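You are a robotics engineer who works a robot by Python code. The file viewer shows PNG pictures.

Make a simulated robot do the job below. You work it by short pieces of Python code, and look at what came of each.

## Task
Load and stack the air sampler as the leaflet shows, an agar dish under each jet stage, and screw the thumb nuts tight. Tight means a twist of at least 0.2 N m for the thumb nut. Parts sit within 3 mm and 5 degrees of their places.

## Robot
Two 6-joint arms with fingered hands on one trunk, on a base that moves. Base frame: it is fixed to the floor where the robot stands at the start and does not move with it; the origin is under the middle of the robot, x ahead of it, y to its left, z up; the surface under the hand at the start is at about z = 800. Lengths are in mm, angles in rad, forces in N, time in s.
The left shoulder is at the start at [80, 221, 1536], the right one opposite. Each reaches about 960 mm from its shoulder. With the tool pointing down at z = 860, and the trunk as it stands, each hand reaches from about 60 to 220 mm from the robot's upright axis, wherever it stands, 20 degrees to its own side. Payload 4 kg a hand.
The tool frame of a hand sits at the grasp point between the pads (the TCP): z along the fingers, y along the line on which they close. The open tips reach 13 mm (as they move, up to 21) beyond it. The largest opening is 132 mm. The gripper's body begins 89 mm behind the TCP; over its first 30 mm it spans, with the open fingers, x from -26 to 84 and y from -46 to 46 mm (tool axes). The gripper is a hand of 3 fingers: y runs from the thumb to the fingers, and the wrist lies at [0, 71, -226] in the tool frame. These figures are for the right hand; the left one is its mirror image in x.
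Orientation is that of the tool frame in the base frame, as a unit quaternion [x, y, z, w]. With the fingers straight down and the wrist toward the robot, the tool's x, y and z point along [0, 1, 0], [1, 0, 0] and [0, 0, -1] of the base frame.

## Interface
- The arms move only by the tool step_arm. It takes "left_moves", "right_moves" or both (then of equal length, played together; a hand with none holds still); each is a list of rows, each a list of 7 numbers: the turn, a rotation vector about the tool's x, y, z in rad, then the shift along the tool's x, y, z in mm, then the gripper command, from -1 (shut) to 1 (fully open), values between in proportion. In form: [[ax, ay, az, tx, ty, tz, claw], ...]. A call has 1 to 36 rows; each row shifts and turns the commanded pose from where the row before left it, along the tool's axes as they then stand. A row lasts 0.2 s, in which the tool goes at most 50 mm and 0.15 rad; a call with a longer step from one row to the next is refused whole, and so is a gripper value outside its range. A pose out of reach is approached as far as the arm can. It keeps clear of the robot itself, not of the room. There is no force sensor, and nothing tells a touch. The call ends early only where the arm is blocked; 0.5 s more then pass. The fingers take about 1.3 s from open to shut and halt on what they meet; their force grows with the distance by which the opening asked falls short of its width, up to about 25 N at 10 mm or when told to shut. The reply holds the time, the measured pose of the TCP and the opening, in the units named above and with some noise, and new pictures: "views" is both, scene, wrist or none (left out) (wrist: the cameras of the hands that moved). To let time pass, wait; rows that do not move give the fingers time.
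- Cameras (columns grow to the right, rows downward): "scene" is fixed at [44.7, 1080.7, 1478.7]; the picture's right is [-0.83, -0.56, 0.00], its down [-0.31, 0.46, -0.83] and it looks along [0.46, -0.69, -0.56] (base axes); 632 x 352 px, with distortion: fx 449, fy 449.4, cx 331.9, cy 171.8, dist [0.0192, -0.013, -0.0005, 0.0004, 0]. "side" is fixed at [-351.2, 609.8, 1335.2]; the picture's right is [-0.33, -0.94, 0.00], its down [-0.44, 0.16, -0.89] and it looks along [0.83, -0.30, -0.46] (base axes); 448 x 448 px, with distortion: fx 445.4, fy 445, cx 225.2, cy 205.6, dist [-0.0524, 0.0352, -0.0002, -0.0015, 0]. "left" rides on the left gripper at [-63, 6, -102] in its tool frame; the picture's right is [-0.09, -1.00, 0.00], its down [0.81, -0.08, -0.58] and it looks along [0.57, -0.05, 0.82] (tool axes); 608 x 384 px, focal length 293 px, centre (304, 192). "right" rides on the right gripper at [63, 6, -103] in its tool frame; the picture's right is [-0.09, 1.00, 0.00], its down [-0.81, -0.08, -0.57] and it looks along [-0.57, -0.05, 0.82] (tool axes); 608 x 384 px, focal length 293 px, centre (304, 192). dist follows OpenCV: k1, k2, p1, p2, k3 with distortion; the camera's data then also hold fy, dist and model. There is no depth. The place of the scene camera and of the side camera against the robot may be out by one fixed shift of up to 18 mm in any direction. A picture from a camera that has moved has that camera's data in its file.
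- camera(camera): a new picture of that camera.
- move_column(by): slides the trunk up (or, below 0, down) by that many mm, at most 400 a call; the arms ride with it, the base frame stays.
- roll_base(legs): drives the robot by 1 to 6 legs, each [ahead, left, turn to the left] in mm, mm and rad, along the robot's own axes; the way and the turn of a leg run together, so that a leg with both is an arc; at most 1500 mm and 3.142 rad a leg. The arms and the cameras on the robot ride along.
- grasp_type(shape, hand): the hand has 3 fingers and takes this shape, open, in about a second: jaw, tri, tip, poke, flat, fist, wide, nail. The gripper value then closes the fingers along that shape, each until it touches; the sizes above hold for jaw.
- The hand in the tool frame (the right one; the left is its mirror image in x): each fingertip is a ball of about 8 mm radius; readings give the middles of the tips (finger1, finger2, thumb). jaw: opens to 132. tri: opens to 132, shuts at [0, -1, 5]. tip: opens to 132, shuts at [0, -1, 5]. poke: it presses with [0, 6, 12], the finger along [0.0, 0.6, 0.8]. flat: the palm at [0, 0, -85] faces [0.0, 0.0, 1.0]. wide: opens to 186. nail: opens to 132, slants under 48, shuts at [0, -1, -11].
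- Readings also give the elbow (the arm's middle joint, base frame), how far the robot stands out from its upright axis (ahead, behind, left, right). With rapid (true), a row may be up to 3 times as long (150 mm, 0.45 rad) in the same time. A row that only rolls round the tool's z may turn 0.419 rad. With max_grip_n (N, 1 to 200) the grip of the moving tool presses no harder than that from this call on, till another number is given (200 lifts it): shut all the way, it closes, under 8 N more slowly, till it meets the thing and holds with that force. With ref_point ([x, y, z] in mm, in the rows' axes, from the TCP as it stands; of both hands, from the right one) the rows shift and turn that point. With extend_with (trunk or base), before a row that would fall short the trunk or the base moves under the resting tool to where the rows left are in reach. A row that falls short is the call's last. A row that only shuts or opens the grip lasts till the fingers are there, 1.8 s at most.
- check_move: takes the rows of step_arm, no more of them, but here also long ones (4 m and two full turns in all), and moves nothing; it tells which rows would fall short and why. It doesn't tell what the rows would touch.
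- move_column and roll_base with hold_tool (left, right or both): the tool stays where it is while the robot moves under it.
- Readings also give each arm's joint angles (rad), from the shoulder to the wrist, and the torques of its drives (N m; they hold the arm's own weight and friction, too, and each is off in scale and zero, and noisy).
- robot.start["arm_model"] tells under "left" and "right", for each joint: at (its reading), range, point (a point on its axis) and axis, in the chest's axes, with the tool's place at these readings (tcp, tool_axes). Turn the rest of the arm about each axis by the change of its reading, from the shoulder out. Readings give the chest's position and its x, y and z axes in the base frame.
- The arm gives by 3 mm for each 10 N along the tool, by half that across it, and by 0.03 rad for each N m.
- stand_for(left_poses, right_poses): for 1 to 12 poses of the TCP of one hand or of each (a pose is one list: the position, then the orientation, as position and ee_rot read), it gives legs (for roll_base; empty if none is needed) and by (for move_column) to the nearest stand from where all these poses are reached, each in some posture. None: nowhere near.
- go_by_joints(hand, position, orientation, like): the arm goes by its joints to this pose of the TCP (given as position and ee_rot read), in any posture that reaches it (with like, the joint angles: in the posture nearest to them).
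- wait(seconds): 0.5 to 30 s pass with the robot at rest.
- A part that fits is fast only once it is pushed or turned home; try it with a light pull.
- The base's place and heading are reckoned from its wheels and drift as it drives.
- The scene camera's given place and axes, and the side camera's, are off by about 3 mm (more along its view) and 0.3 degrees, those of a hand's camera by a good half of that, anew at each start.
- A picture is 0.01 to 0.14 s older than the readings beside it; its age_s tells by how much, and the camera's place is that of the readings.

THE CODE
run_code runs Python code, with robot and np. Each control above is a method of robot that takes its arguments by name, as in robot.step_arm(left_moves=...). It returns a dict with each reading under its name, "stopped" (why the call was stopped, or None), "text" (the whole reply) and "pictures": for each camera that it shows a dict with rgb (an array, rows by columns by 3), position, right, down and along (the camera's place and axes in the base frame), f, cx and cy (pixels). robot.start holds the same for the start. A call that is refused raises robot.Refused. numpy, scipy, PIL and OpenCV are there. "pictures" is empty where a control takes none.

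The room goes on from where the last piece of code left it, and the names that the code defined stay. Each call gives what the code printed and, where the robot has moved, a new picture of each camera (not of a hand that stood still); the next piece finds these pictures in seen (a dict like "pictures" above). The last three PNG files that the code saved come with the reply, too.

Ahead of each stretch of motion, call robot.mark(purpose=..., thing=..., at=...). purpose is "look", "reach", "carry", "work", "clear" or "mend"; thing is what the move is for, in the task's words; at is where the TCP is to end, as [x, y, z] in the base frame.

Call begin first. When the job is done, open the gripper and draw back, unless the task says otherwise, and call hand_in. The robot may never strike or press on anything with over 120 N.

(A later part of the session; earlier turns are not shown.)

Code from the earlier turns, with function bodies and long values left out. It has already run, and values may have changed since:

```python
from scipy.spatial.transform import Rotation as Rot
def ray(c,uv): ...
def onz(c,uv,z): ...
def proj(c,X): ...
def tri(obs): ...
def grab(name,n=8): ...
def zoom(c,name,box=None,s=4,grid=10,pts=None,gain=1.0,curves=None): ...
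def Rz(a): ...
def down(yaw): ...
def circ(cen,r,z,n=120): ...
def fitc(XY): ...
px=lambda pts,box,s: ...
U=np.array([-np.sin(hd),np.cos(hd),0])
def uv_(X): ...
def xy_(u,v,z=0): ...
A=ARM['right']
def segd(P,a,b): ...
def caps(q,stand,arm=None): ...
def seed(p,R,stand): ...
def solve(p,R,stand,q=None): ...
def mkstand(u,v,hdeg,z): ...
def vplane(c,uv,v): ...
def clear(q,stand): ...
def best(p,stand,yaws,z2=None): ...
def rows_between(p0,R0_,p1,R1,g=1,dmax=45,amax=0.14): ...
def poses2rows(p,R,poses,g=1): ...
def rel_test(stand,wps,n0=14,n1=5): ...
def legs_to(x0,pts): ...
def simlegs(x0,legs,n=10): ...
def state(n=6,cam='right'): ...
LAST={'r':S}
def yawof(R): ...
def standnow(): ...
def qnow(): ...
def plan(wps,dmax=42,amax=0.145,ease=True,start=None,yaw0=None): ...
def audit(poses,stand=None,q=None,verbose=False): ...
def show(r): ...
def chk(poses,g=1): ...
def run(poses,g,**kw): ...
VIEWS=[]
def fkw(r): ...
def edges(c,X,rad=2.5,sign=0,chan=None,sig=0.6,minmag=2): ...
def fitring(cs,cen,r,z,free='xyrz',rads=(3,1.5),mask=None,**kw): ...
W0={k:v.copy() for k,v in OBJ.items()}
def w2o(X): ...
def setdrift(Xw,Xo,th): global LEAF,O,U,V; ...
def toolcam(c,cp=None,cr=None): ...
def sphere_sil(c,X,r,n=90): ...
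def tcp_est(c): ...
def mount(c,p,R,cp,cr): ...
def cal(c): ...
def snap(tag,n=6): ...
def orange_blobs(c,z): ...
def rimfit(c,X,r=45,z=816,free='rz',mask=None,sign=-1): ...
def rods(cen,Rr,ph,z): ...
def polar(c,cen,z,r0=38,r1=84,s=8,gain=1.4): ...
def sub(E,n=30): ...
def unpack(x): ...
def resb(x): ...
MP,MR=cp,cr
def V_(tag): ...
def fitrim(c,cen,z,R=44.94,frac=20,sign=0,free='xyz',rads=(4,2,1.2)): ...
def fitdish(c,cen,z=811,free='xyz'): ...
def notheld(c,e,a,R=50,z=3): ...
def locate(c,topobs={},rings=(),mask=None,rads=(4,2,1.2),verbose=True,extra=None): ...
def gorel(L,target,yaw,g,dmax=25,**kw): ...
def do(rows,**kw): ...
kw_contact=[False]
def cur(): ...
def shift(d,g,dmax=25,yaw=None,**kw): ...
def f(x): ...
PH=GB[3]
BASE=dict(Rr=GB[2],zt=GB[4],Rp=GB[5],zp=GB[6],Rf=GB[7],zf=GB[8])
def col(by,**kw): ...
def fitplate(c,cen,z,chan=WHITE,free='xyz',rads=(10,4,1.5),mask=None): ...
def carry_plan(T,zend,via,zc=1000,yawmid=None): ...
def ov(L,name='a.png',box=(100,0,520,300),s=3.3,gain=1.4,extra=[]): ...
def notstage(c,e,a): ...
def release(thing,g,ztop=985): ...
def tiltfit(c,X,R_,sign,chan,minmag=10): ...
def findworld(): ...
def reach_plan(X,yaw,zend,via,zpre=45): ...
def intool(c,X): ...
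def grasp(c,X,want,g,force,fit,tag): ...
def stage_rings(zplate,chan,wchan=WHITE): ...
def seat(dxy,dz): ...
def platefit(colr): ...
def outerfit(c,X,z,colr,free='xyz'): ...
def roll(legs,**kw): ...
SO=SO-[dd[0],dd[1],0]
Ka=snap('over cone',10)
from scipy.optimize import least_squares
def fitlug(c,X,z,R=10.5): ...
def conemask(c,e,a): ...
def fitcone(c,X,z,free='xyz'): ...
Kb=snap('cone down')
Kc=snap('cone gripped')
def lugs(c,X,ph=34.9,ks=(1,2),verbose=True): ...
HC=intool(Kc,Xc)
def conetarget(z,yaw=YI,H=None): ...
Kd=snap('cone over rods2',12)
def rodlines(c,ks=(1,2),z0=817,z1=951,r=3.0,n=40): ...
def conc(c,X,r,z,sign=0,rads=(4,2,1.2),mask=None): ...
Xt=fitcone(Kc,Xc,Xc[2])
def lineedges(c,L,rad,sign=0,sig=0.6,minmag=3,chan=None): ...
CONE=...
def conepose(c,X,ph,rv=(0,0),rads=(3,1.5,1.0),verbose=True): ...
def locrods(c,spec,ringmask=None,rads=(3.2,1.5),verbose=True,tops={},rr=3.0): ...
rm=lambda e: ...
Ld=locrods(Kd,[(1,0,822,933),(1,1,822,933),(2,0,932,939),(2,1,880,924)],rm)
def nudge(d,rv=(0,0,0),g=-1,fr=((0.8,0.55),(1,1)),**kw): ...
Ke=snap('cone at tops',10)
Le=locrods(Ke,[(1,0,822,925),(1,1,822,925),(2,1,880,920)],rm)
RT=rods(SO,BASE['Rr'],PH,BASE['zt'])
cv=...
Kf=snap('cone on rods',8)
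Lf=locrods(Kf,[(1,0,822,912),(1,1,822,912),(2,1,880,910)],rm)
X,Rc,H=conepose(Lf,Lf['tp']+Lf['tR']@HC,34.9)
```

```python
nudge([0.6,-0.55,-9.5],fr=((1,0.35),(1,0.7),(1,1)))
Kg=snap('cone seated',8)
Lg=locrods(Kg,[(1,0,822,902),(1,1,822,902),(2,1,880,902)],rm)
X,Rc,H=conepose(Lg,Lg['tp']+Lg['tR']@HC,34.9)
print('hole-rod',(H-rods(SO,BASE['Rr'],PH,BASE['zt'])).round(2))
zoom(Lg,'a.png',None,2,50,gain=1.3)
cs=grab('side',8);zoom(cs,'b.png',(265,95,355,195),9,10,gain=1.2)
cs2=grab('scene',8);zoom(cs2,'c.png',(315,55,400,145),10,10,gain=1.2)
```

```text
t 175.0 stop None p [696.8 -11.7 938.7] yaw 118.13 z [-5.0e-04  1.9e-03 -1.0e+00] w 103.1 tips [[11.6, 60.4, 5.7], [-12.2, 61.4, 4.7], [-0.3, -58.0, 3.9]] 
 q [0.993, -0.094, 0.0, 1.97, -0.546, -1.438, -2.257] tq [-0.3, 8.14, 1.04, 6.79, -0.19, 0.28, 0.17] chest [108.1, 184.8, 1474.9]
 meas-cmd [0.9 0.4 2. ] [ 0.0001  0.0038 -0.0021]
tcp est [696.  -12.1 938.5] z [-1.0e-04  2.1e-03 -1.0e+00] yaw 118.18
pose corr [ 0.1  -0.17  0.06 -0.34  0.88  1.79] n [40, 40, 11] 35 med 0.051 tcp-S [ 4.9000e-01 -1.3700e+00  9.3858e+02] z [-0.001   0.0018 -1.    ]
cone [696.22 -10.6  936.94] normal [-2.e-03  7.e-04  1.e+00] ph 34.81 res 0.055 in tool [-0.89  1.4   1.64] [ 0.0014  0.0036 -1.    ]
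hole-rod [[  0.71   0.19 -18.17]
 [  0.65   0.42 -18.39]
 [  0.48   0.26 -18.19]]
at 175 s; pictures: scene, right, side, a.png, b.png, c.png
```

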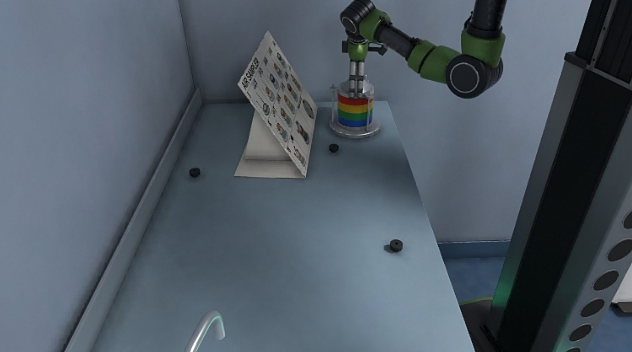

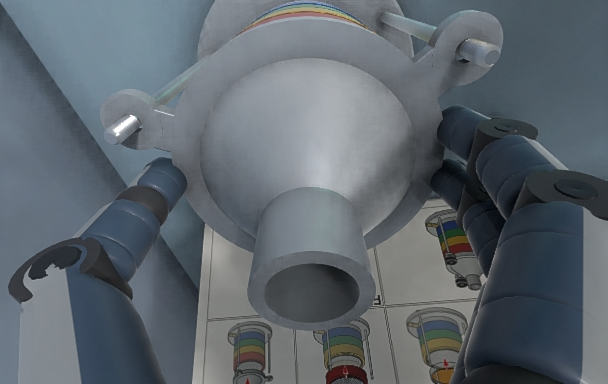

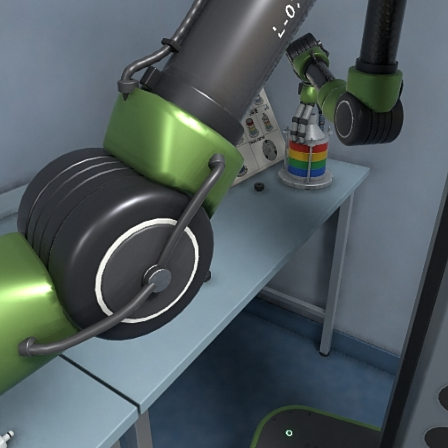

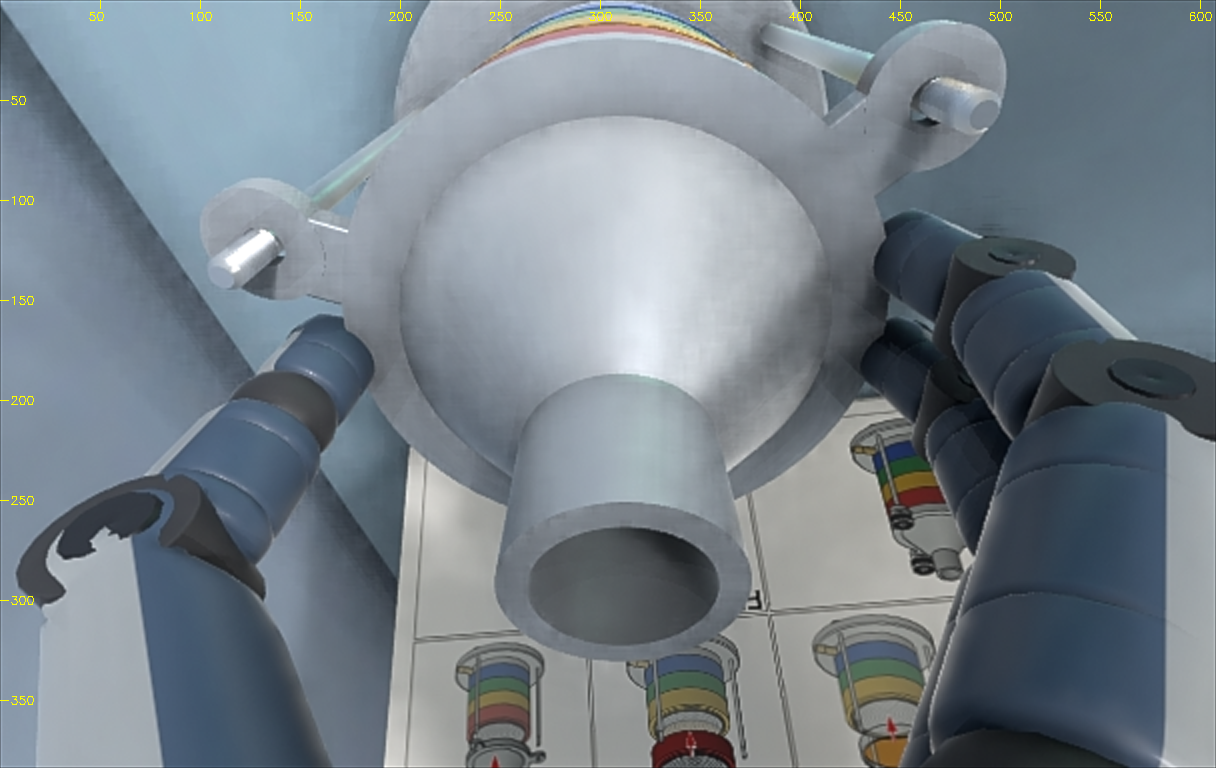

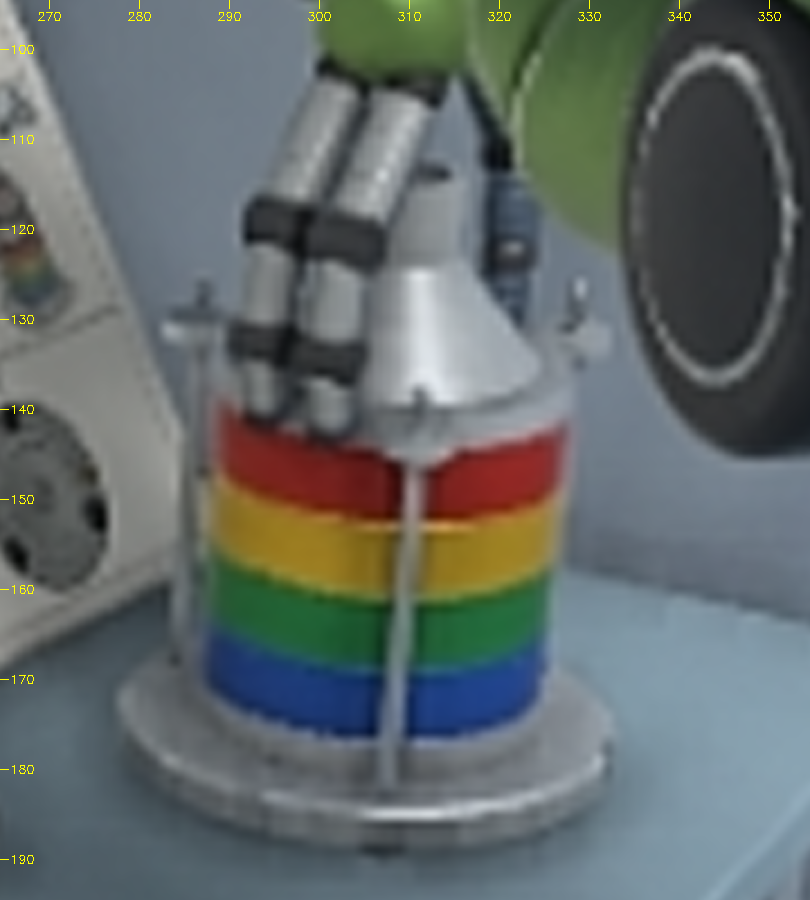

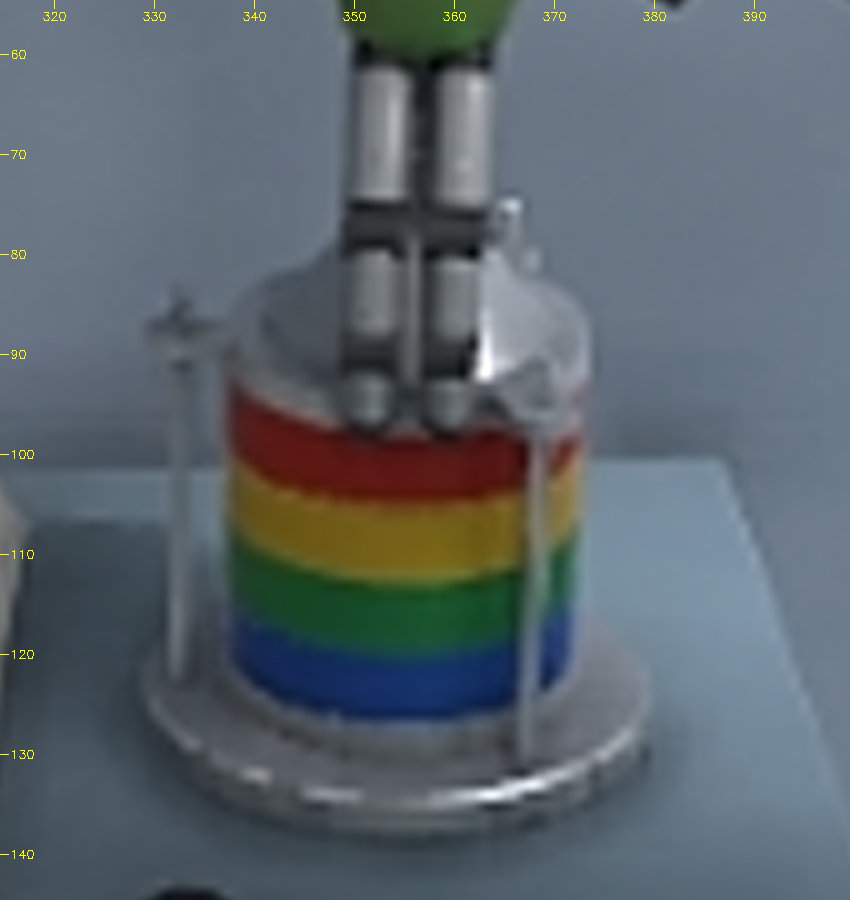

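```python
print([(v['tag'],round(float(v['tips'][0,1]-v['tips'][2,1]-16))) for v in VIEWS])
zoom(Ka,'a.png',(190,258,240,302),20,10,gain=2.5)
zoom(Lg,'b.png',(400,190,510,300),9,10,gain=1.4)
print(robot.start['arm_model'].keys(), robot.start['arm_model']['right'].keys() if isinstance(robot.start['arm_model']['right'],dict) else None)
print(LAST['r']['text'])
```

```text
[('start+25', 133), ('turned', 110), ('after drive', 110), ('over leaflet', 110), ('over dish3', 110), ('hover dish3', 110), ('at dish3', 111), ('off dish3', 111), ('over dish3 again', 111), ('down at dish', 111), ('gripped dish', 84), ('dish lifted', 84), ('at N', 84), ('beside sampler', 82), ('above rods', 82), ('dish near seat', 82), ('dish seated', 82), ('dish1 placed', 106), ('high over blue', 133), ('hover blue', 133), ('over blue', 133), ('at blue', 133), ('blue gripped', 103), ('blue above rods', 103), ('blue near seat', 103), ('blue seated', 103), ('blue placed', 125), ('over dish2', 110), ('dish2 down', 110), ('dish2 gripped', 84), ('dish2 above rods', 84), ('dish2 near seat', 84), ('dish2 seated', 84), ('dish2 placed', 106), ('over green', 133), ('green down', 133), ('green gripped', 104), ('green above rods', 103), ('green near seat', 103), ('green seated', 103), ('green placed', 124), ('over dish1', 109), ('dish1 down', 109), ('dish1 gripped', 84), ('dish1 above rods', 84), ('dish1 near seat', 84), ('dish1 seated', 83), ('dish1 placed', 106), ('over yellow', 134), ('yellow down', 134), ('yellow gripped', 103), ('yellow above rods', 101), ('yellow near seat', 101), ('yellow seated', 101), ('yellow placed', 126), ('at C again', 126), ('over dish4', 109), ('dish4 down', 109), ('dish4 gripped', 83), ('dish4 lifted', 83), ('back at N', 83), ('dish4 high', 83), ('dish4 above rods', 83), ('dish4 near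 seat', 83), ('dish4 seated', 83), ('dish4 placed', 108), ('over red', 133), ('red down', 133), ('red gripped', 101), ('red above rods', 103), ('red near seat', 103), ('red seated', 103), ('red placed', 126), ('over cone', 133), ('cone down', 133), ('cone gripped', 102), ('cone over rods', 102), ('cone over rods2', 102), ('cone at tops', 102), ('cone on rods', 102), ('cone seated', 102)]
dict_keys(['left', 'right']) dict_keys(['at', 'range', 'point', 'axis', 'slides', 'tcp', 'tool_axes'])
time: 175.0
left_position: [-221.7, 892.8, 940.6]
left_ee_rot: [0.354, 0.935, -0.001, 0.0]
left_width: 131.6
left_shape: jaw
left_fingertips: [[-12.3, 73.5, 5.4], [11.9, 74.5, 5.8], [0.7, -74.2, 3.6]]
left_joint angles: [1.019, 0.581, 0.0, 1.059, -0.635, -1.97, -1.175]
left_joint torques: [-0.72, 16.63, 0.62, 8.79, -0.25, -0.17, -0.04]
left_elbow: [-73.2, 615.3, 1181.8]
right_position: [696.8, -11.7, 938.7]
right_ee_rot: [-0.243, 0.97, 0.001, 0.0]
right_width: 103.1
right_shape: jaw
right_fingertips: [[11.6, 60.4, 5.7], [-12.2, 61.4, 4.7], [-0.3, -58.0, 3.9]]
right_joint angles: [0.993, -0.094, 0.0, 1.97, -0.546, -1.438, -2.257]
right_joint torques: [-0.3, 8.14, 1.04, 6.79, -0.19, 0.28, 0.17]
right_elbow: [327.7, 97.8, 1096.2]
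right joints allow a turn about the tool's z of: [0.873, -0.524]
trunk travel left (down, up): [-726.0, 114.0]
robot x, y, heading: [107.8, 185.0, 0.84]
stands out: [450.0, 290.0, 769.0, 647.0]
chest position: [108.1, 184.8, 1474.9]
chest axes: [[0.6611, 0.7503, -0.0014], [-0.7503, 0.6611, -0.0009], [0.0002, 0.0017, 1.0]]
at 175 s; pictures: a.png, b.png
```

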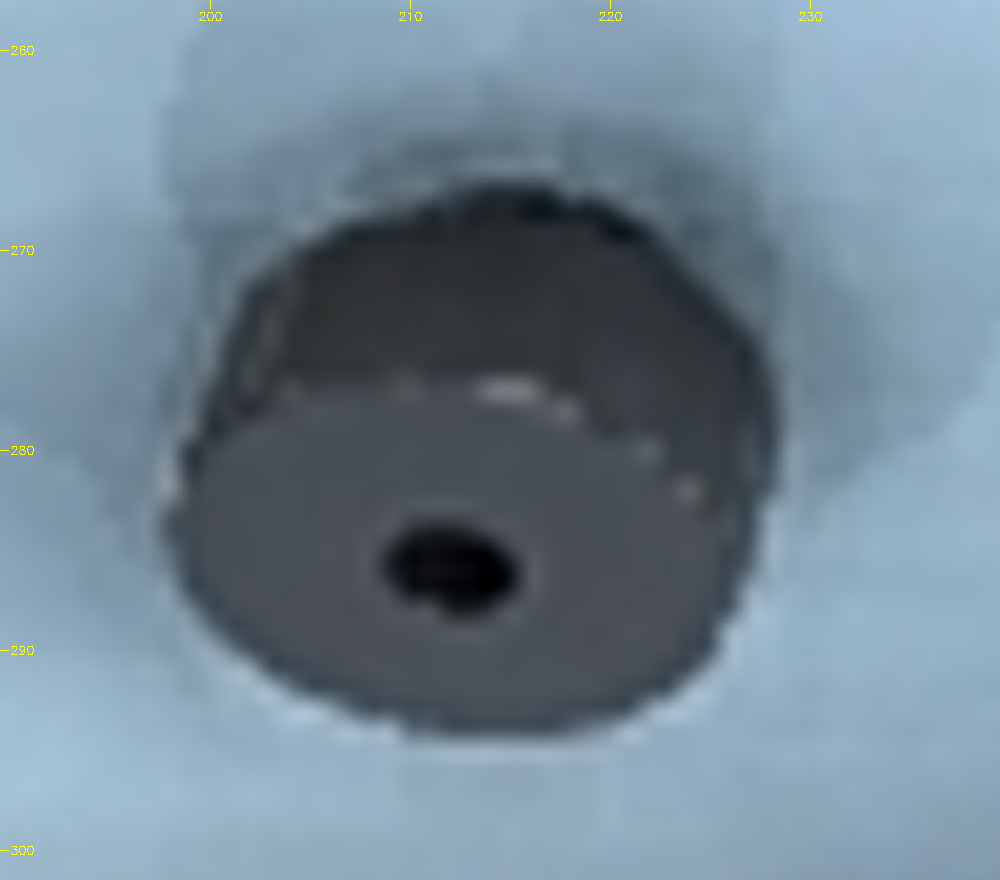

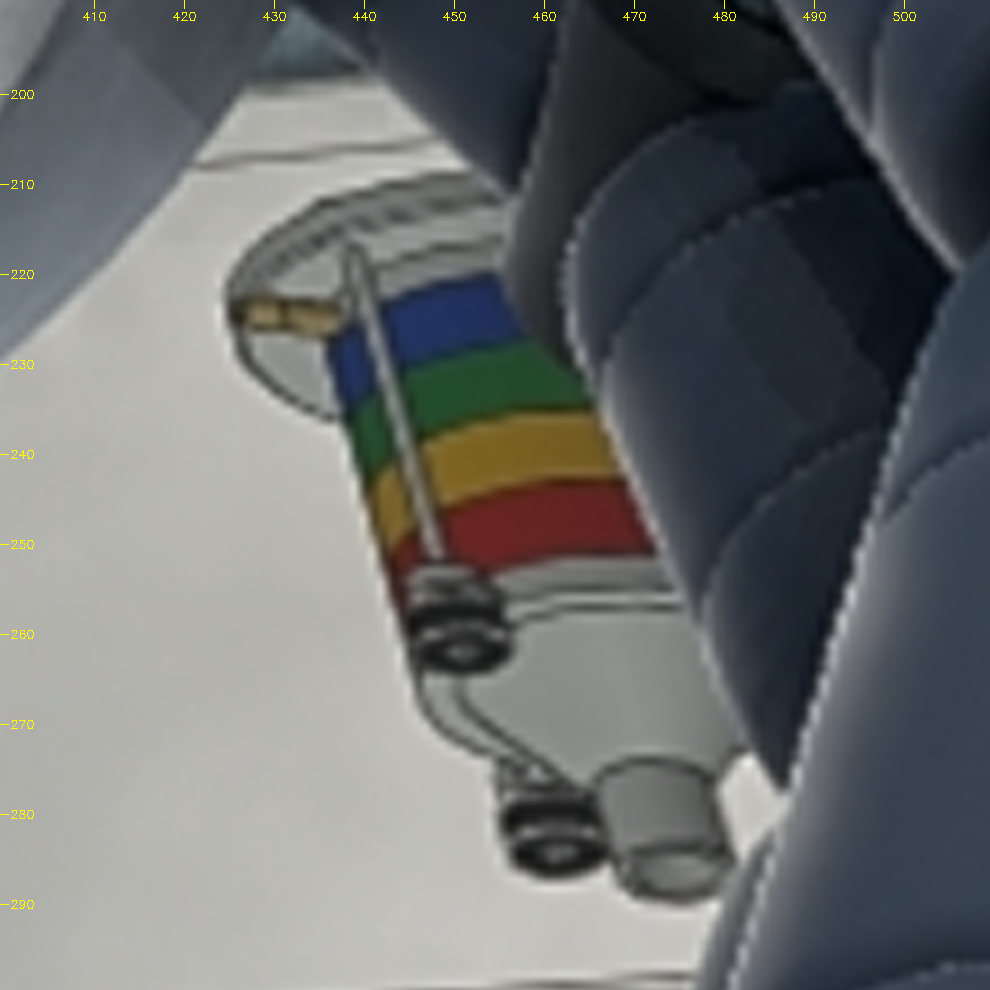

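```python
XC,res=tri([(Ka,np.array([212.0,285.9])),(Kb,np.array([187.0,376.3]))]);print(XC.round(1),res,w2o(W0['nutC']))
for zt in (815,817,819,821):
    a,b=onz(Ka,[212.0,285.9],zt),onz(Kb,[187.0,376.3],zt);print(zt,a.round(1),b.round(1))
P=onz(Kb,[187.0,376.3],XC[2])
cv=[proj(Kb,circ(P,13,XC[2])),proj(Kb,circ(P,13,XC[2]-12)),proj(Kb,circ(P,7,801)),proj(Kb,circ(P,3,XC[2],40))]
zoom(Kb,'a.png',(160,340,220,384),16,10,gain=2.5,curves=cv)
ims=[V_('cone down'),V_('cone gripped'),V_('dish4 gripped')]
big=np.concatenate([np.asarray(v['rgb'],float) for v in ims],0)
zoom({'rgb':big},'b.png',None,1.6,20,gain=1.6)
```

```text
[914.8 459.  818.4] [array([-0.5, -0.1]), array([0.6, 0.1])] [909.71415795 459.56631022 819.82861104]
815 [919.6 459.7 815. ] [923.6 459.  815. ]
817 [916.8 459.6 817. ] [918.4 458.8 817. ]
819 [913.9 459.5 819. ] [913.3 458.5 819. ]
821 [911.1 459.4 821. ] [908.2 458.3 821. ]
at 175 s; pictures: a.png, b.png
```

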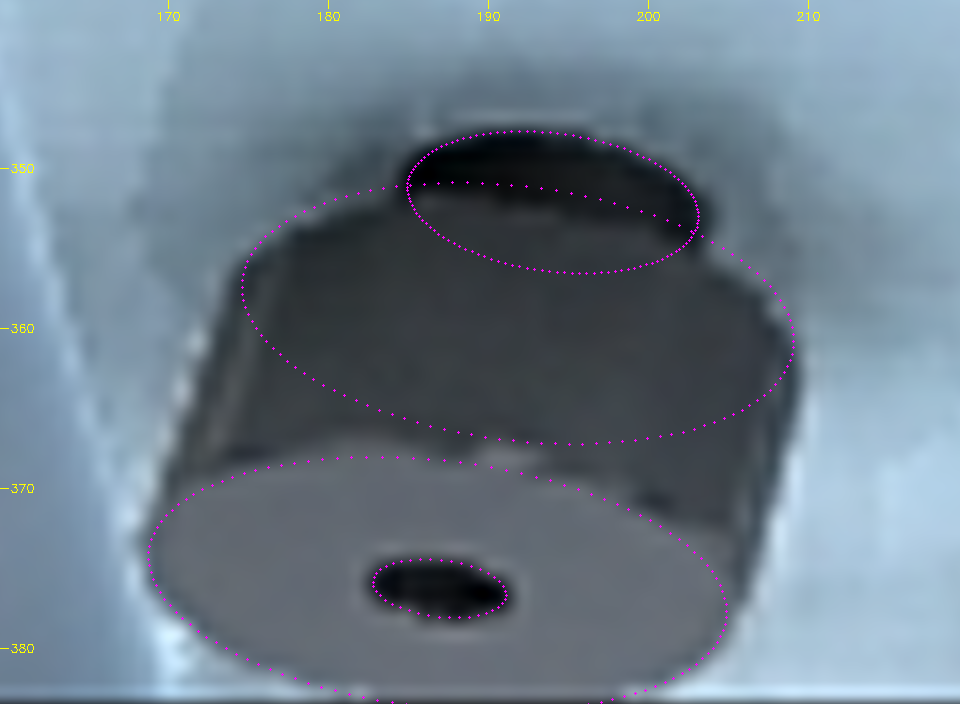

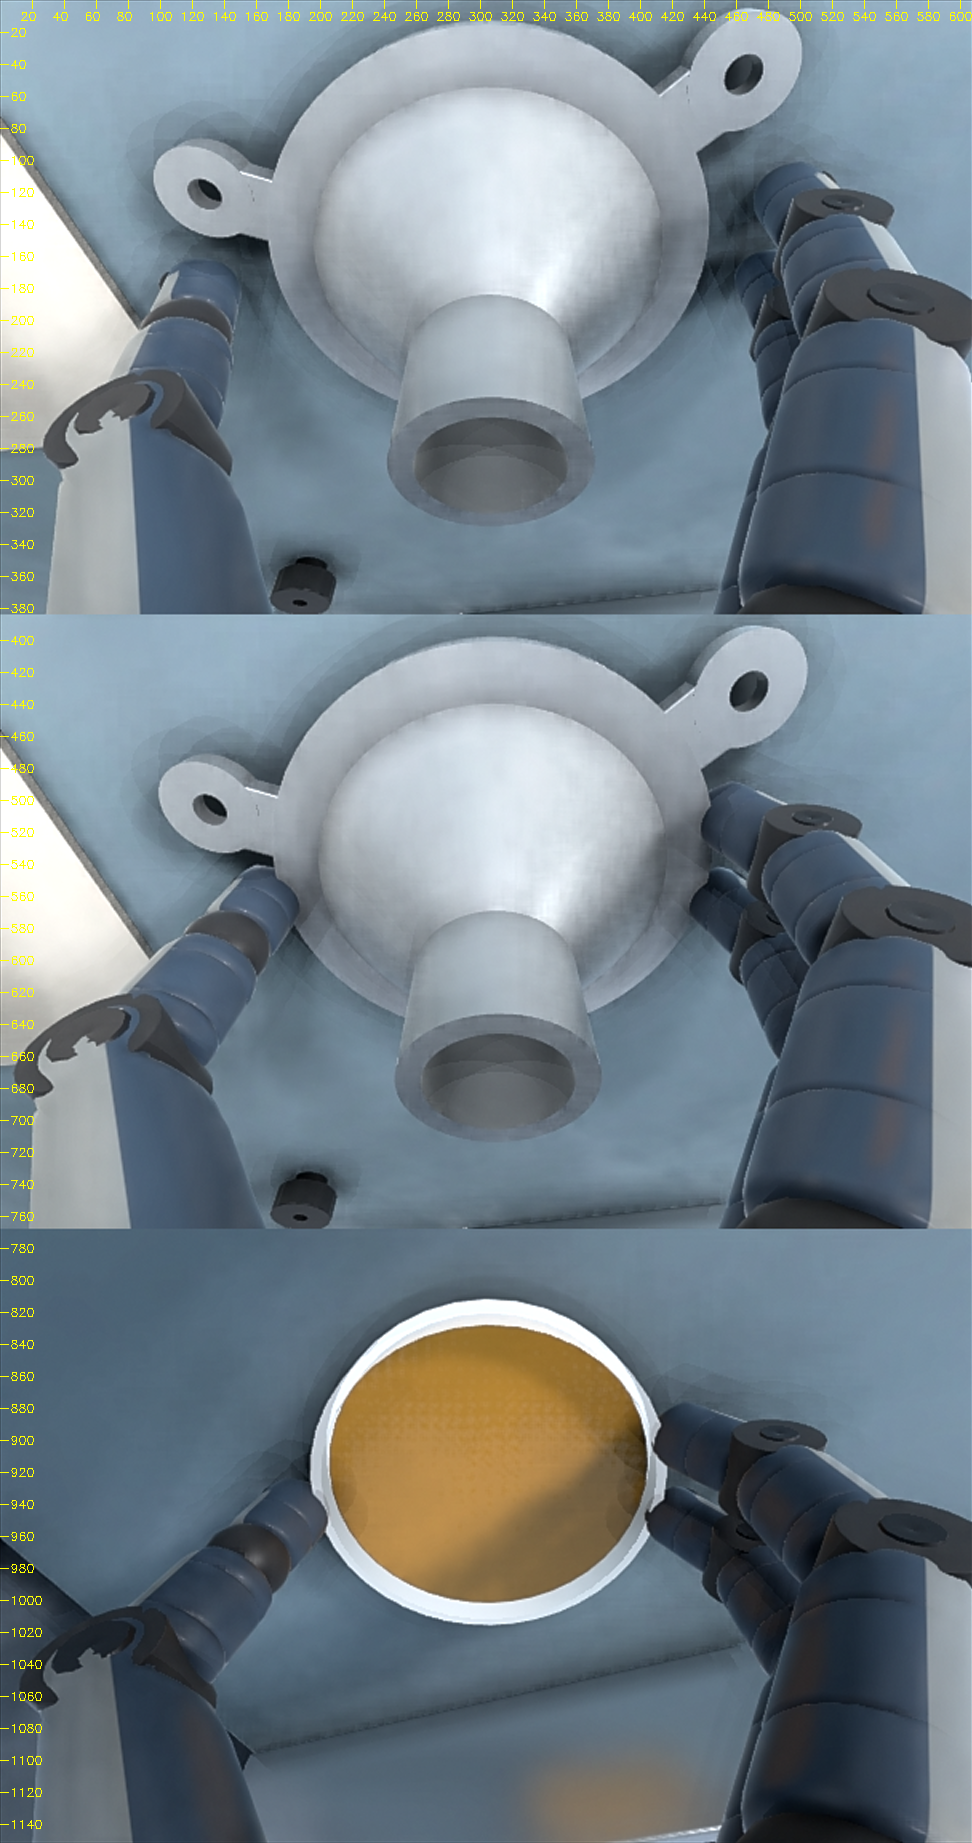

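```python
TC=mount(Kb,np.zeros(3),np.eye(3),MP,MR)
def onx(uv,x):
    r=ray(TC,np.array(uv,float));p=TC['position'];return p+r*(x-p[0])/r[0]
for xx in (21,22.5,24):
  print(xx)
  for v,d_,m_ in zip(ims,[(526,126.5),(506,127),(486,128)],[(563,186),(577,188),(570,187)]):
    D,M=onx(d_,xx-1),onx(m_,xx);T_=v['tips'][0]
    print(T_,D.round(1),M.round(1),'L3 %.1f L2 %.1f'%(np.linalg.norm((T_-D)[1:]),np.linalg.norm((D-M)[1:])),'ang3 %.0f ang2 %.0f'%(np.degrees(np.arctan2(*(T_-D)[1:])),np.degrees(np.arctan2(*(D-M)[1:]))))
for v,m_ in zip(ims,[(72,254),(58,260),(61,263)]): print(v['tips'][2],onx(m_,11).round(1))
print([onx(u,22.5).round(1) for u in [(608,200),(515,183),(530,384),(578,380),(465,370)]])
```

```text
21
[12.1 74.   5.7] [ 20.   71.4 -15.9] [ 21.   59.2 -48.8] L3 21.7 L2 35.1 ang3 7 ang2 20
[11.6 60.4  5.7] [ 20.   65.8 -15. ] [ 21.   61.4 -49.8] L3 21.4 L2 35.1 ang3 -15 ang2 7
[11.7 49.3  5.3] [ 20.   59.9 -14.5] [ 21.   60.3 -49.3] L3 22.5 L2 34.8 ang3 -28 ang2 -1
22.5
[12.1 74.   5.7] [ 21.5  69.1 -18.9] [ 22.5  57.2 -50.7] L3 25.1 L2 33.9 ang3 11 ang2 20
[11.6 60.4  5.7] [ 21.5  63.7 -18.1] [ 22.5  59.3 -51.7] L3 24.0 L2 33.9 ang3 -8 ang2 7
[11.7 49.3  5.3] [ 21.5  58.  -17.6] [ 22.5  58.3 -51.2] L3 24.5 L2 33.6 ang3 -21 ang2 -0
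24
[12.1 74.   5.7] [ 23.   66.7 -22. ] [ 24.   55.3 -52.6] L3 28.6 L2 32.7 ang3 15 ang2 20
[11.6 60.4  5.7] [ 23.   61.5 -21.2] [ 24.   57.3 -53.6] L3 26.9 L2 32.7 ang3 -2 ang2 7
[11.7 49.3  5.3] [ 23.   56.1 -20.7] [ 24.   56.3 -53.1] L3 26.9 L2 32.4 ang3 -15 ang2 -0
[  0.1 -74.9   4.8] [ 11.  -59.5 -49.1]
[ -0.3 -58.    3.9] [ 11.  -62.  -50.9]
[  0.4 -50.    4.3] [ 11.  -60.4 -52.1]
[array([ 22.5,  61.9, -56.2]), array([ 22.5,  48.7, -48.3]), array([ 22.5,  28. , -87.3]), array([ 22.5,  33.5, -87.1]), array([ 22.5,  21.5, -85.6])]
at 175 s; pictures: none, as the robot has not moved
```

```python
am=robot.start['arm_model']['right'];print(np.round(am['axis'],3),np.round(am['range'],2),np.round(am['tool_axes'],3))
print('last axis in tool',np.array(am['tool_axes'])@np.array(am['axis'][-1]),np.array(am['tool_axes']).T@np.array(am['axis'][-1]))
def tiltR(yaw,tilt): # tilt>0: hand body leans toward the fingers' side
    return down(yaw)@Rot.from_rotvec([np.radians(tilt),0,0]).as_matrix()
print(tiltR(0,10)@[0,0,-100])
RT=rods(SO,BASE['Rr'],PH,BASE['zt']);print([uv_(p) for p in RT])
def yawrange(P,stand,tilt=0,y0=130,mm=0.04):
    q,e=solve(P,tiltR(y0,tilt),stand);res=[]
    if e>1e-3: return None
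    for s in (-1,1):
        qq=q.copy();y=y0;segs=[]
        while abs(y-y0)<400:
            qq,e=solve(P,tiltR(y,tilt),stand,qq)
            ok=e<1e-3 and A.margin(qq).min()>mm and not(qq[1]<-0.33 and 0.3<qq[0]<1.2) and min(clear(qq,stand))>10
            segs.append((y,ok));y+=s*5
            if abs(qq[5])>3.05: break
        res+=segs
    res=sorted(set(res));out=[];st=None
    for y,ok in res+[(999,False)]:
        if ok and st is None: st=y
        if not ok and st is not None: out.append((st,last));st=None
        last=y
    return out
s0=standnow();print(s0,uv_([s0[0],s0[1],0]))
for z in (1475,1585):
    st=(s0[0],s0[1],s0[2],z)
    print(z,[[yawrange([p[0],p[1],958],st,t) for p in RT] for t in (0,)])
for u,v in ((690,-300),(740,-260),(740,-330),(780,-300),(700,-380)):
    st=mkstand(u,v,48.6,1585)
    print(u,v,[[yawrange([p[0],p[1],958],st,t) for p in RT] for t in (0,)])
```

```text
[[ 0.003  0.002 -1.   ]
 [ 0.374 -0.927 -0.001]
 [ 0.     0.     0.   ]
 [ 0.374 -0.927 -0.001]
 [ 0.91   0.368 -0.19 ]
 [ 0.314 -0.912 -0.264]
 [-0.639  0.002 -0.769]] [[-1.87  1.87]
 [-1.15  2.16]
 [ 0.    0.  ]
 [ 0.03  2.57]
 [-2.86  2.86]
 [-2.01  2.01]
 [-3.    3.  ]] [[-0.     1.     0.003]
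 [ 1.     0.     0.004]
 [ 0.004  0.003 -1.   ]]
last axis in tool [ 3.4420000e-05 -6.4278250e-01  7.6599302e-01] [-0.00111878 -0.6416293   0.76695542]
[17.36481777  0.         98.4807753 ]
[array([187., 202., 951.]), array([248., 100., 951.]), array([129.,  98., 951.])]
(108.1, 184.8, np.float64(0.8485138804243204), 1474.9) [ 689. -230.    0.]
1475 [[[(-180, -95), (80, 160)], [(-175, -110), (80, 145)], [(-195, -115), (65, 145)]]]
1585 [[[(-180, -70), (50, 160)], [(-170, -85), (55, 135)], [(-195, -85), (40, 145)]]]
690 -300 [[[(-175, -50), (45, 170)], [(-175, -75), (60, 165)], [(-190, -75), (40, 155)]]]
740 -260 [[[(-180, -55), (35, 160)], [(-185, -80), (50, 155)], [(-195, -75), (25, 145)]]]
740 -330 [[[(-175, -40), (30, 165)], [(-180, -70), (55, 165)], [(-190, -45), (10, 155)]]]
780 -300 [[[(-55, -55), (35, 160)], [(-185, -75), (45, 155)], [(-195, 150)]]]
700 -380 [[[(-170, -55), (55, 170)], [(-170, -60), (60, 170)], [(-180, -30), (10, 160)]]]
at 175 s; pictures: none, as the robot has not moved
```

```python
print('U',np.degrees(np.arctan2(U[1],U[0])))
NB=w2o(W0['nutB']);NA=w2o(W0['nutA']);NC=np.array([914.3,459,818.5]);print(NB,NA,uv_(NB),uv_(NA),uv_(NC))
for nm,st in (('N',(s0[0],s0[1],s0[2],1585)),('780,-300',mkstand(780,-300,48.6,1585)),('740,-260',mkstand(740,-260,48.6,1585))):
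    print(nm)
    for P in (NB,NA):
        print('  ',yawrange([P[0],P[1],818],st),yawrange([P[0],P[1],870],st),yawrange([P[0],P[1],980],st))
    for t in (-10,-20): print('  tilt',t,[yawrange([p[0],p[1],958],st,t) for p in RT])
```

```text
U 125.65354918144259
[670.88280539 152.1514832  818.47554064] [340.75920952 421.60741691 816.83163889] [335. 209. 818.] [746.  97. 817.] [442. 585. 818.]
N
   [(-100, -30), (90, 160)] [(-165, -15), (55, 180)] [(-160, -65), (85, 180)]
   [(-85, 260)] [(-85, 55), (120, 260)] [(-85, 15), (160, 260)]
  tilt -10 [[(-180, -55), (40, 160)], [(-185, -70), (40, 155)], [(-195, -75), (25, 145)]]
  tilt -20 [[(-175, 160)], [(-180, -35), (5, 155)], [(-190, -40), (-10, 140)]]
780,-300
   [(-75, -75), (90, 160)] [(-170, 5), (55, 175)] [(-165, -60), (65, 175)]
   [(-105, 240)] [(-105, 35), (100, 240)] [(-105, -10), (140, 240)]
  tilt -10 [[(-180, 160)], [(-185, -60), (35, 155)], [(-190, 145)]]
  tilt -20 [[(-180, 160)], [(-180, 155)], [(-190, 145)]]
740,-260
   [(-100, -30), (90, 160)] [(-165, 5), (55, 175)] [(-165, -65), (75, 175)]
   [(-95, 250)] [(-95, 45), (110, 250)] [(-95, 0), (155, 250)]
  tilt -10 [[(-180, -45), (20, 160)], [(-185, -70), (40, 155)], [(-195, -65), (15, 145)]]
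  tilt -20 [[(-180, 155)], [(-185, -35), (5, 150)], [(-190, 145)]]
at 175 s; pictures: none, as the robot has not moved
```

```python
p,R=cur()
robot.mark(purpose='clear',thing='inlet cone',at=[float(p[0]),float(p[1]),float(p[2]+110)])
do([[0,0,0,0,0,0,0.92]],views='none')
col(110)
kw_contact[0]=False
Kh=snap('cone placed',8)
zoom(Kh,'a.png',None,2,50,gain=1.3,pts=proj(Kh,RT))
```

```text
t 176.2 stop None p [695.6 -11.3 936.6] yaw 118.24 z [ 0.  0. -1.] w 126.8 tips [[11.3, 71.4, 6.4], [-12.4, 71.8, 5.1], [-0.1, -73.1, 4.2]] 
 q [0.991, -0.096, 0.0, 1.967, -0.548, -1.433, -2.253] tq [-0.36, 7.97, 1.04, 7.48, -0.38, 0.45, 0.1] chest [108.2, 184.8, 1474.8]
 meas-cmd [-0.3  0.8 -0.1] [-0.0018  0.0033 -0.0002]
t 178.0 stop None p [ 695.8  -12.8 1045.7] yaw 118.24 z [ 0.  0. -1.] w 126.8 tips [[11.3, 71.4, 6.4], [-12.4, 71.8, 5.1], [-0.1, -73.1, 4.2]] 
 q [0.991, -0.096, 0.0, 1.972, -0.546, -1.438, -2.257] tq [-0.2, 9.77, 0.89, 8.08, -0.35, 0.12, 0.09] chest [108.8, 183.9, 1582.0]
 meas-cmd [-0.1 -0.7 -1. ]
tcp est [ 694.9  -12.7 1045.8] z [-1.1e-03  9.0e-04 -1.0e+00] yaw 118.16
at 178 s; pictures: scene, right, left, side, a.png
```

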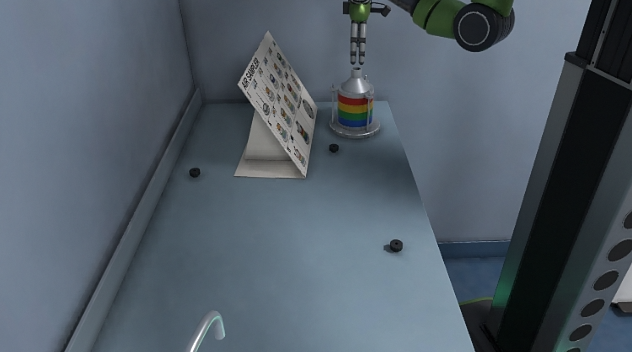

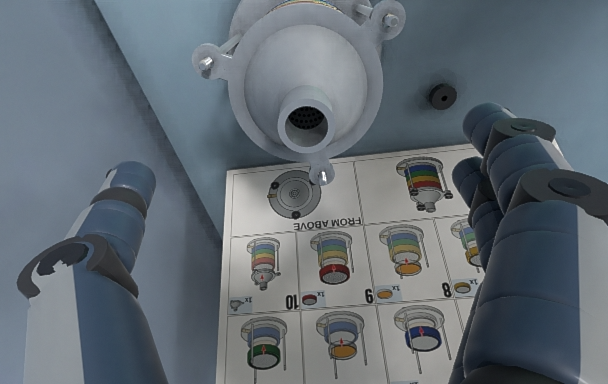

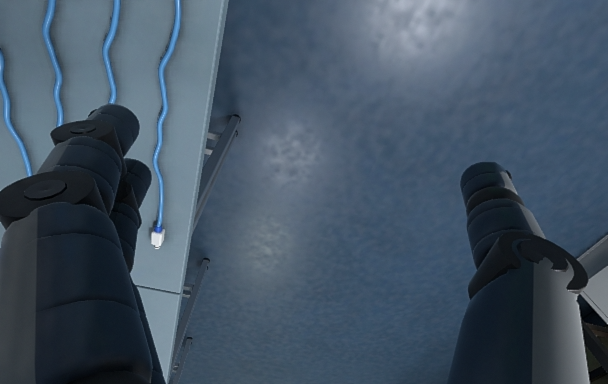

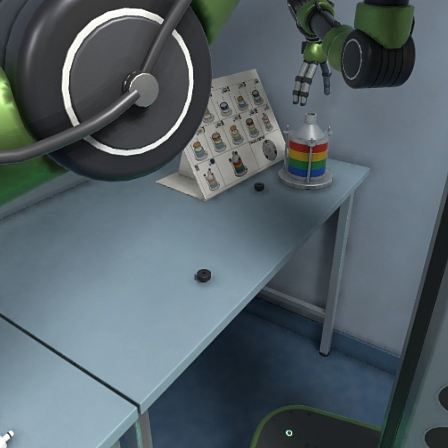

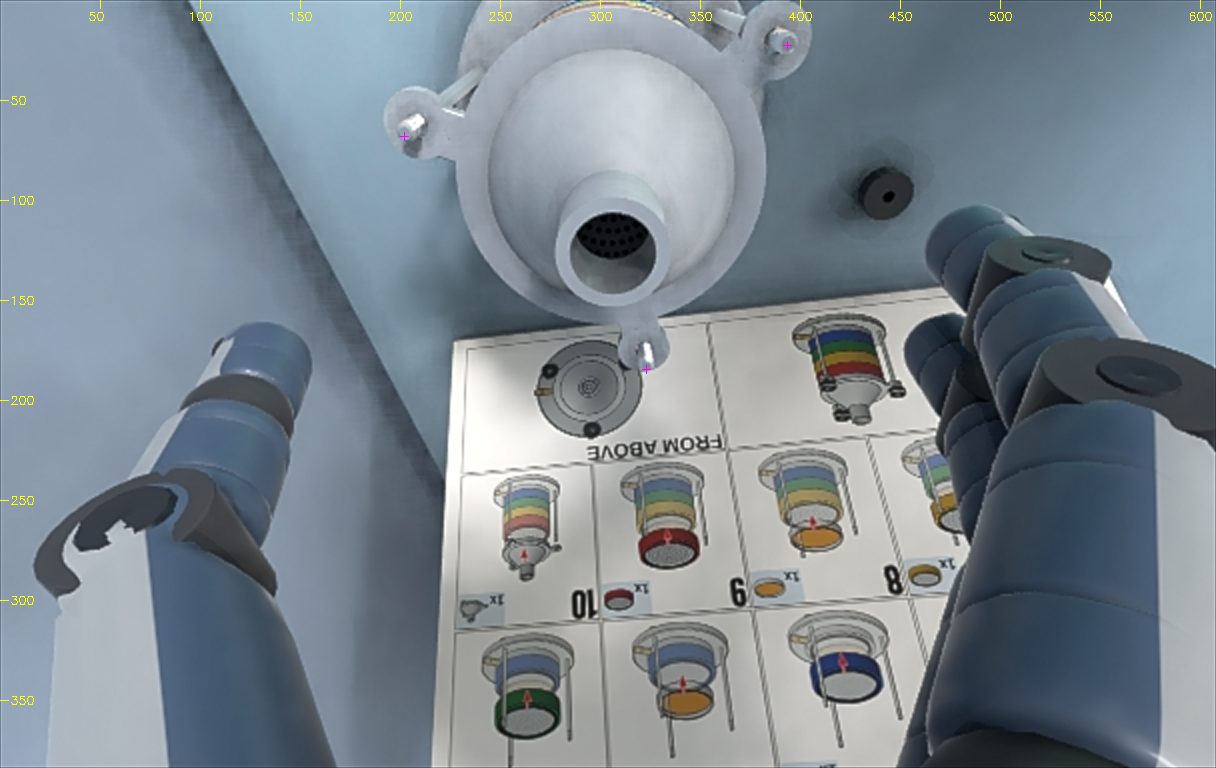

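```python
CONE+=[((68.84,0,0),3.71,0),((68.84,0,0),11.0,0)]
CONE_ALL=list(CONE)
CONE=[c for c in CONE_ALL if c[1]>4]
Xk,Rk,Hk=conepose(Kh,np.array([696.2,-10.6,936.9]),34.8,rads=(4,2,1.2))
zoom(Kh,'a.png',(420,75,466,120),16,10,gain=2.2)
nb=onz(Kh,[444.2,98.0],818.5);print(nb,NB)
zoom(Kh,'b.png',(180,0,420,200),5,20,gain=1.3,pts=proj(Kh,rods(Xk[:2]-[0.6,0.3],68.82,PH,Xk[2]+14.3)))
YN=128
p,R=cur();T=np.array([nb[0],nb[1],862])
ps=plan([(*xy_(262,165,1040),120),(*xy_(335,200,960),125),(*T,YN)],dmax=46,yaw0=118)
audit(ps,verbose=True);chk(ps,0)
```

```text
cone [695.62 -10.96 936.58] normal [-1.e-04  1.e-03  1.e+00] ph 34.66 res 0.030 in tool [ -1.5    1.05 109.22] [ 2.0e-04  2.2e-03 -1.0e+00]
[671.05696338 149.53424775 818.5       ] [670.88280539 152.1514832  818.47554064]
[ 207.  141. 1046.] 119 [ 0.92 -0.12  1.99 -0.58 -1.47 -2.2 ] 0.0 199 134
[ 246.  158. 1043.] 119 [ 0.79 -0.15  2.01 -0.62 -1.52 -2.11] 0.0 188 173
[ 283.  175. 1031.] 121 [ 0.67 -0.17  2.   -0.65 -1.55 -2.01] 0.0 173 210
[ 313.  189. 1005.] 123 [ 0.56 -0.17  1.93 -0.67 -1.53 -1.9 ] 0.0 152 240
[334. 199. 969.] 125 [ 0.49 -0.17  1.82 -0.68 -1.47 -1.81] 0.0 129 260
[336. 202. 926.] 126 [ 0.49 -0.16  1.69 -0.69 -1.36 -1.75] 0.0 104 262
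[334. 205. 883.] 128 [ 0.49 -0.13  1.53 -0.71 -1.25 -1.69] 0.0 79 261
[332. 207. 862.] 128 [ 0.49 -0.11  1.44 -0.72 -1.19 -1.65] 0.0 66 259
n 8 margin 0.46 leaflet 67 wall 134 ikerr 0.000 q_end [ 0.49 -0.11  1.44 -0.72 -1.19 -1.65]
every row is in reach
at 178 s; pictures: scene, side, a.png, b.png
```

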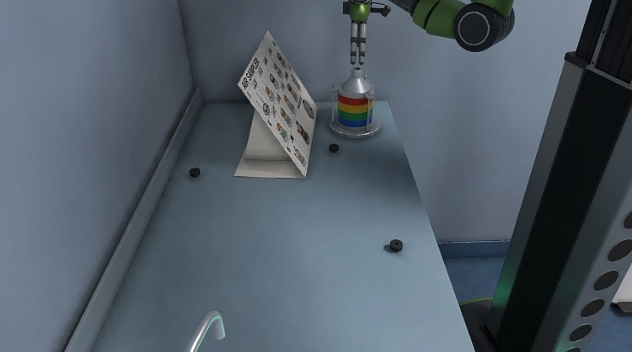

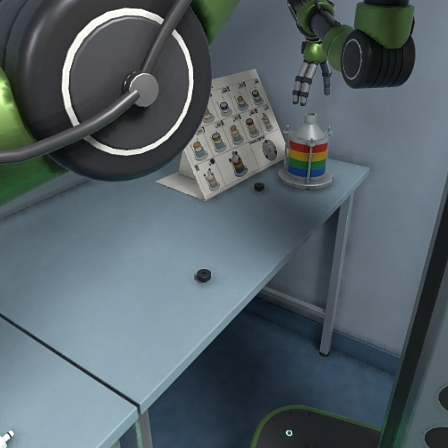

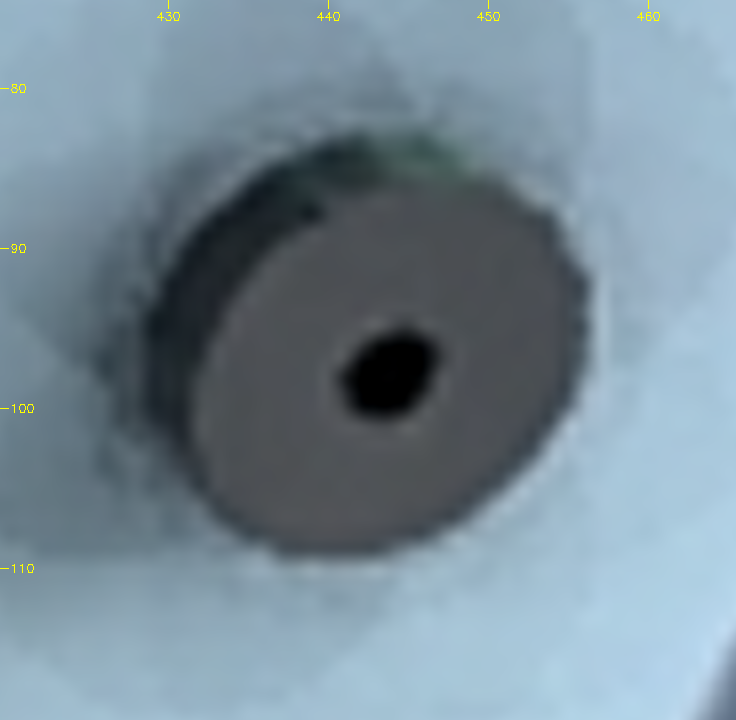

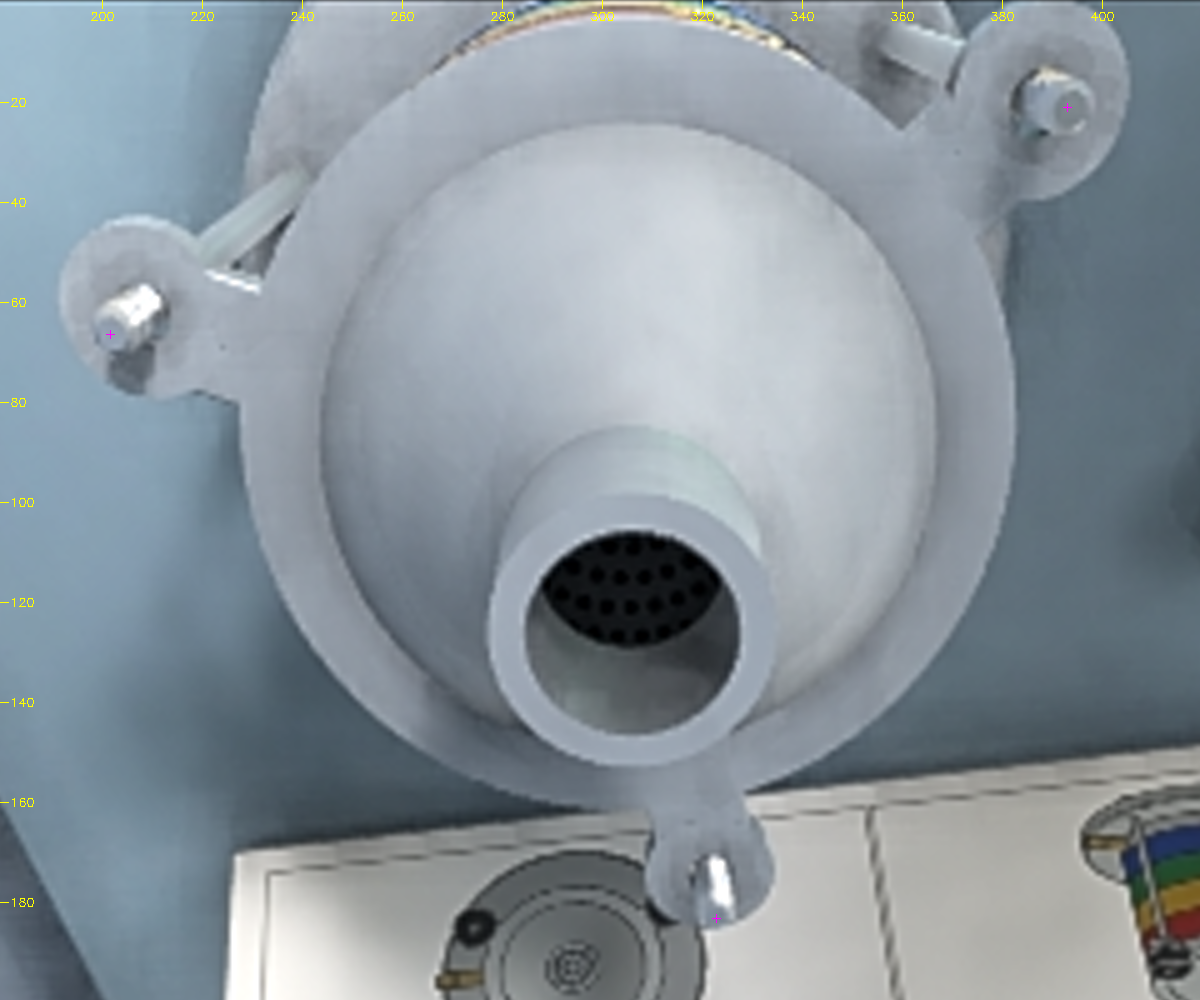

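```python
robot.mark(purpose='reach',thing='thumb nut',at=[float(nb[0]),float(nb[1]),818.0])
gs=list(np.clip(np.linspace(0.92,-0.5,len(ps)),-0.25,1))
run(ps,gs)
Na=snap('over nutB',8)
def fitnut(c,X,z,free='xy',verbose=True):
    x,e,E=fitring([c],X,3.1,z,'xyr',sign=1,rads=(7,3,1.5),minmag=4)
    x2,e2,E2=fitring([c],x,13.2,z,'xyr',sign=0,rads=(3,1.5),minmag=3)
    if verbose: print('hole',x,e,len(E[0]),'rim',x2,e2,len(E2[0]),'in tool',intool(c,x[[0,1,3]]).round(2))
    return x[[0,1,3]]
Xn=fitnut(Na,nb,818.5)
uv=proj(Na,Xn)
zoom(Na,'a.png',(uv[0]-45,uv[1]-45,uv[0]+45,uv[1]+40),11,10,gain=2.2,curves=[proj(Na,circ(Xn,13.2,Xn[2])),proj(Na,circ(Xn,3.1,Xn[2],40)),proj(Na,circ(Xn,13.2,Xn[2]-11.5))])
zoom(Na,'b.png',None,2,20,gain=1.5)
```

```text
t 180.2 stop None p [669.7 149.5 862.9] yaw 128.07 z [-1.9e-03 -7.0e-04 -1.0e+00] w 48.2 tips [[12.1, 31.5, 5.0], [-12.6, 31.5, 4.9], [-0.4, -32.9, 3.5]] 
 q [0.506, -0.113, 0.0, 1.449, -0.719, -1.183, -1.665] tq [-0.48, 8.19, 1.17, 5.83, -0.39, 0.02, 0.07] chest [107.0, 186.8, 1582.2]
 meas-cmd [-1.4 -0.   0.9] [-0.0007  0.0019  0.0012]
tcp est [669.5 148.9 863. ] z [-0.0011 -0.0012 -1.    ] yaw 128.06
hole [672.36 149.83   3.27 818.5 ] 0.07 180 rim [672.27 149.67  13.72 818.5 ] 0.13 161 in tool [-2.91 -1.08 44.54]
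at 180 s; pictures: scene, right, side, a.png, b.png
```

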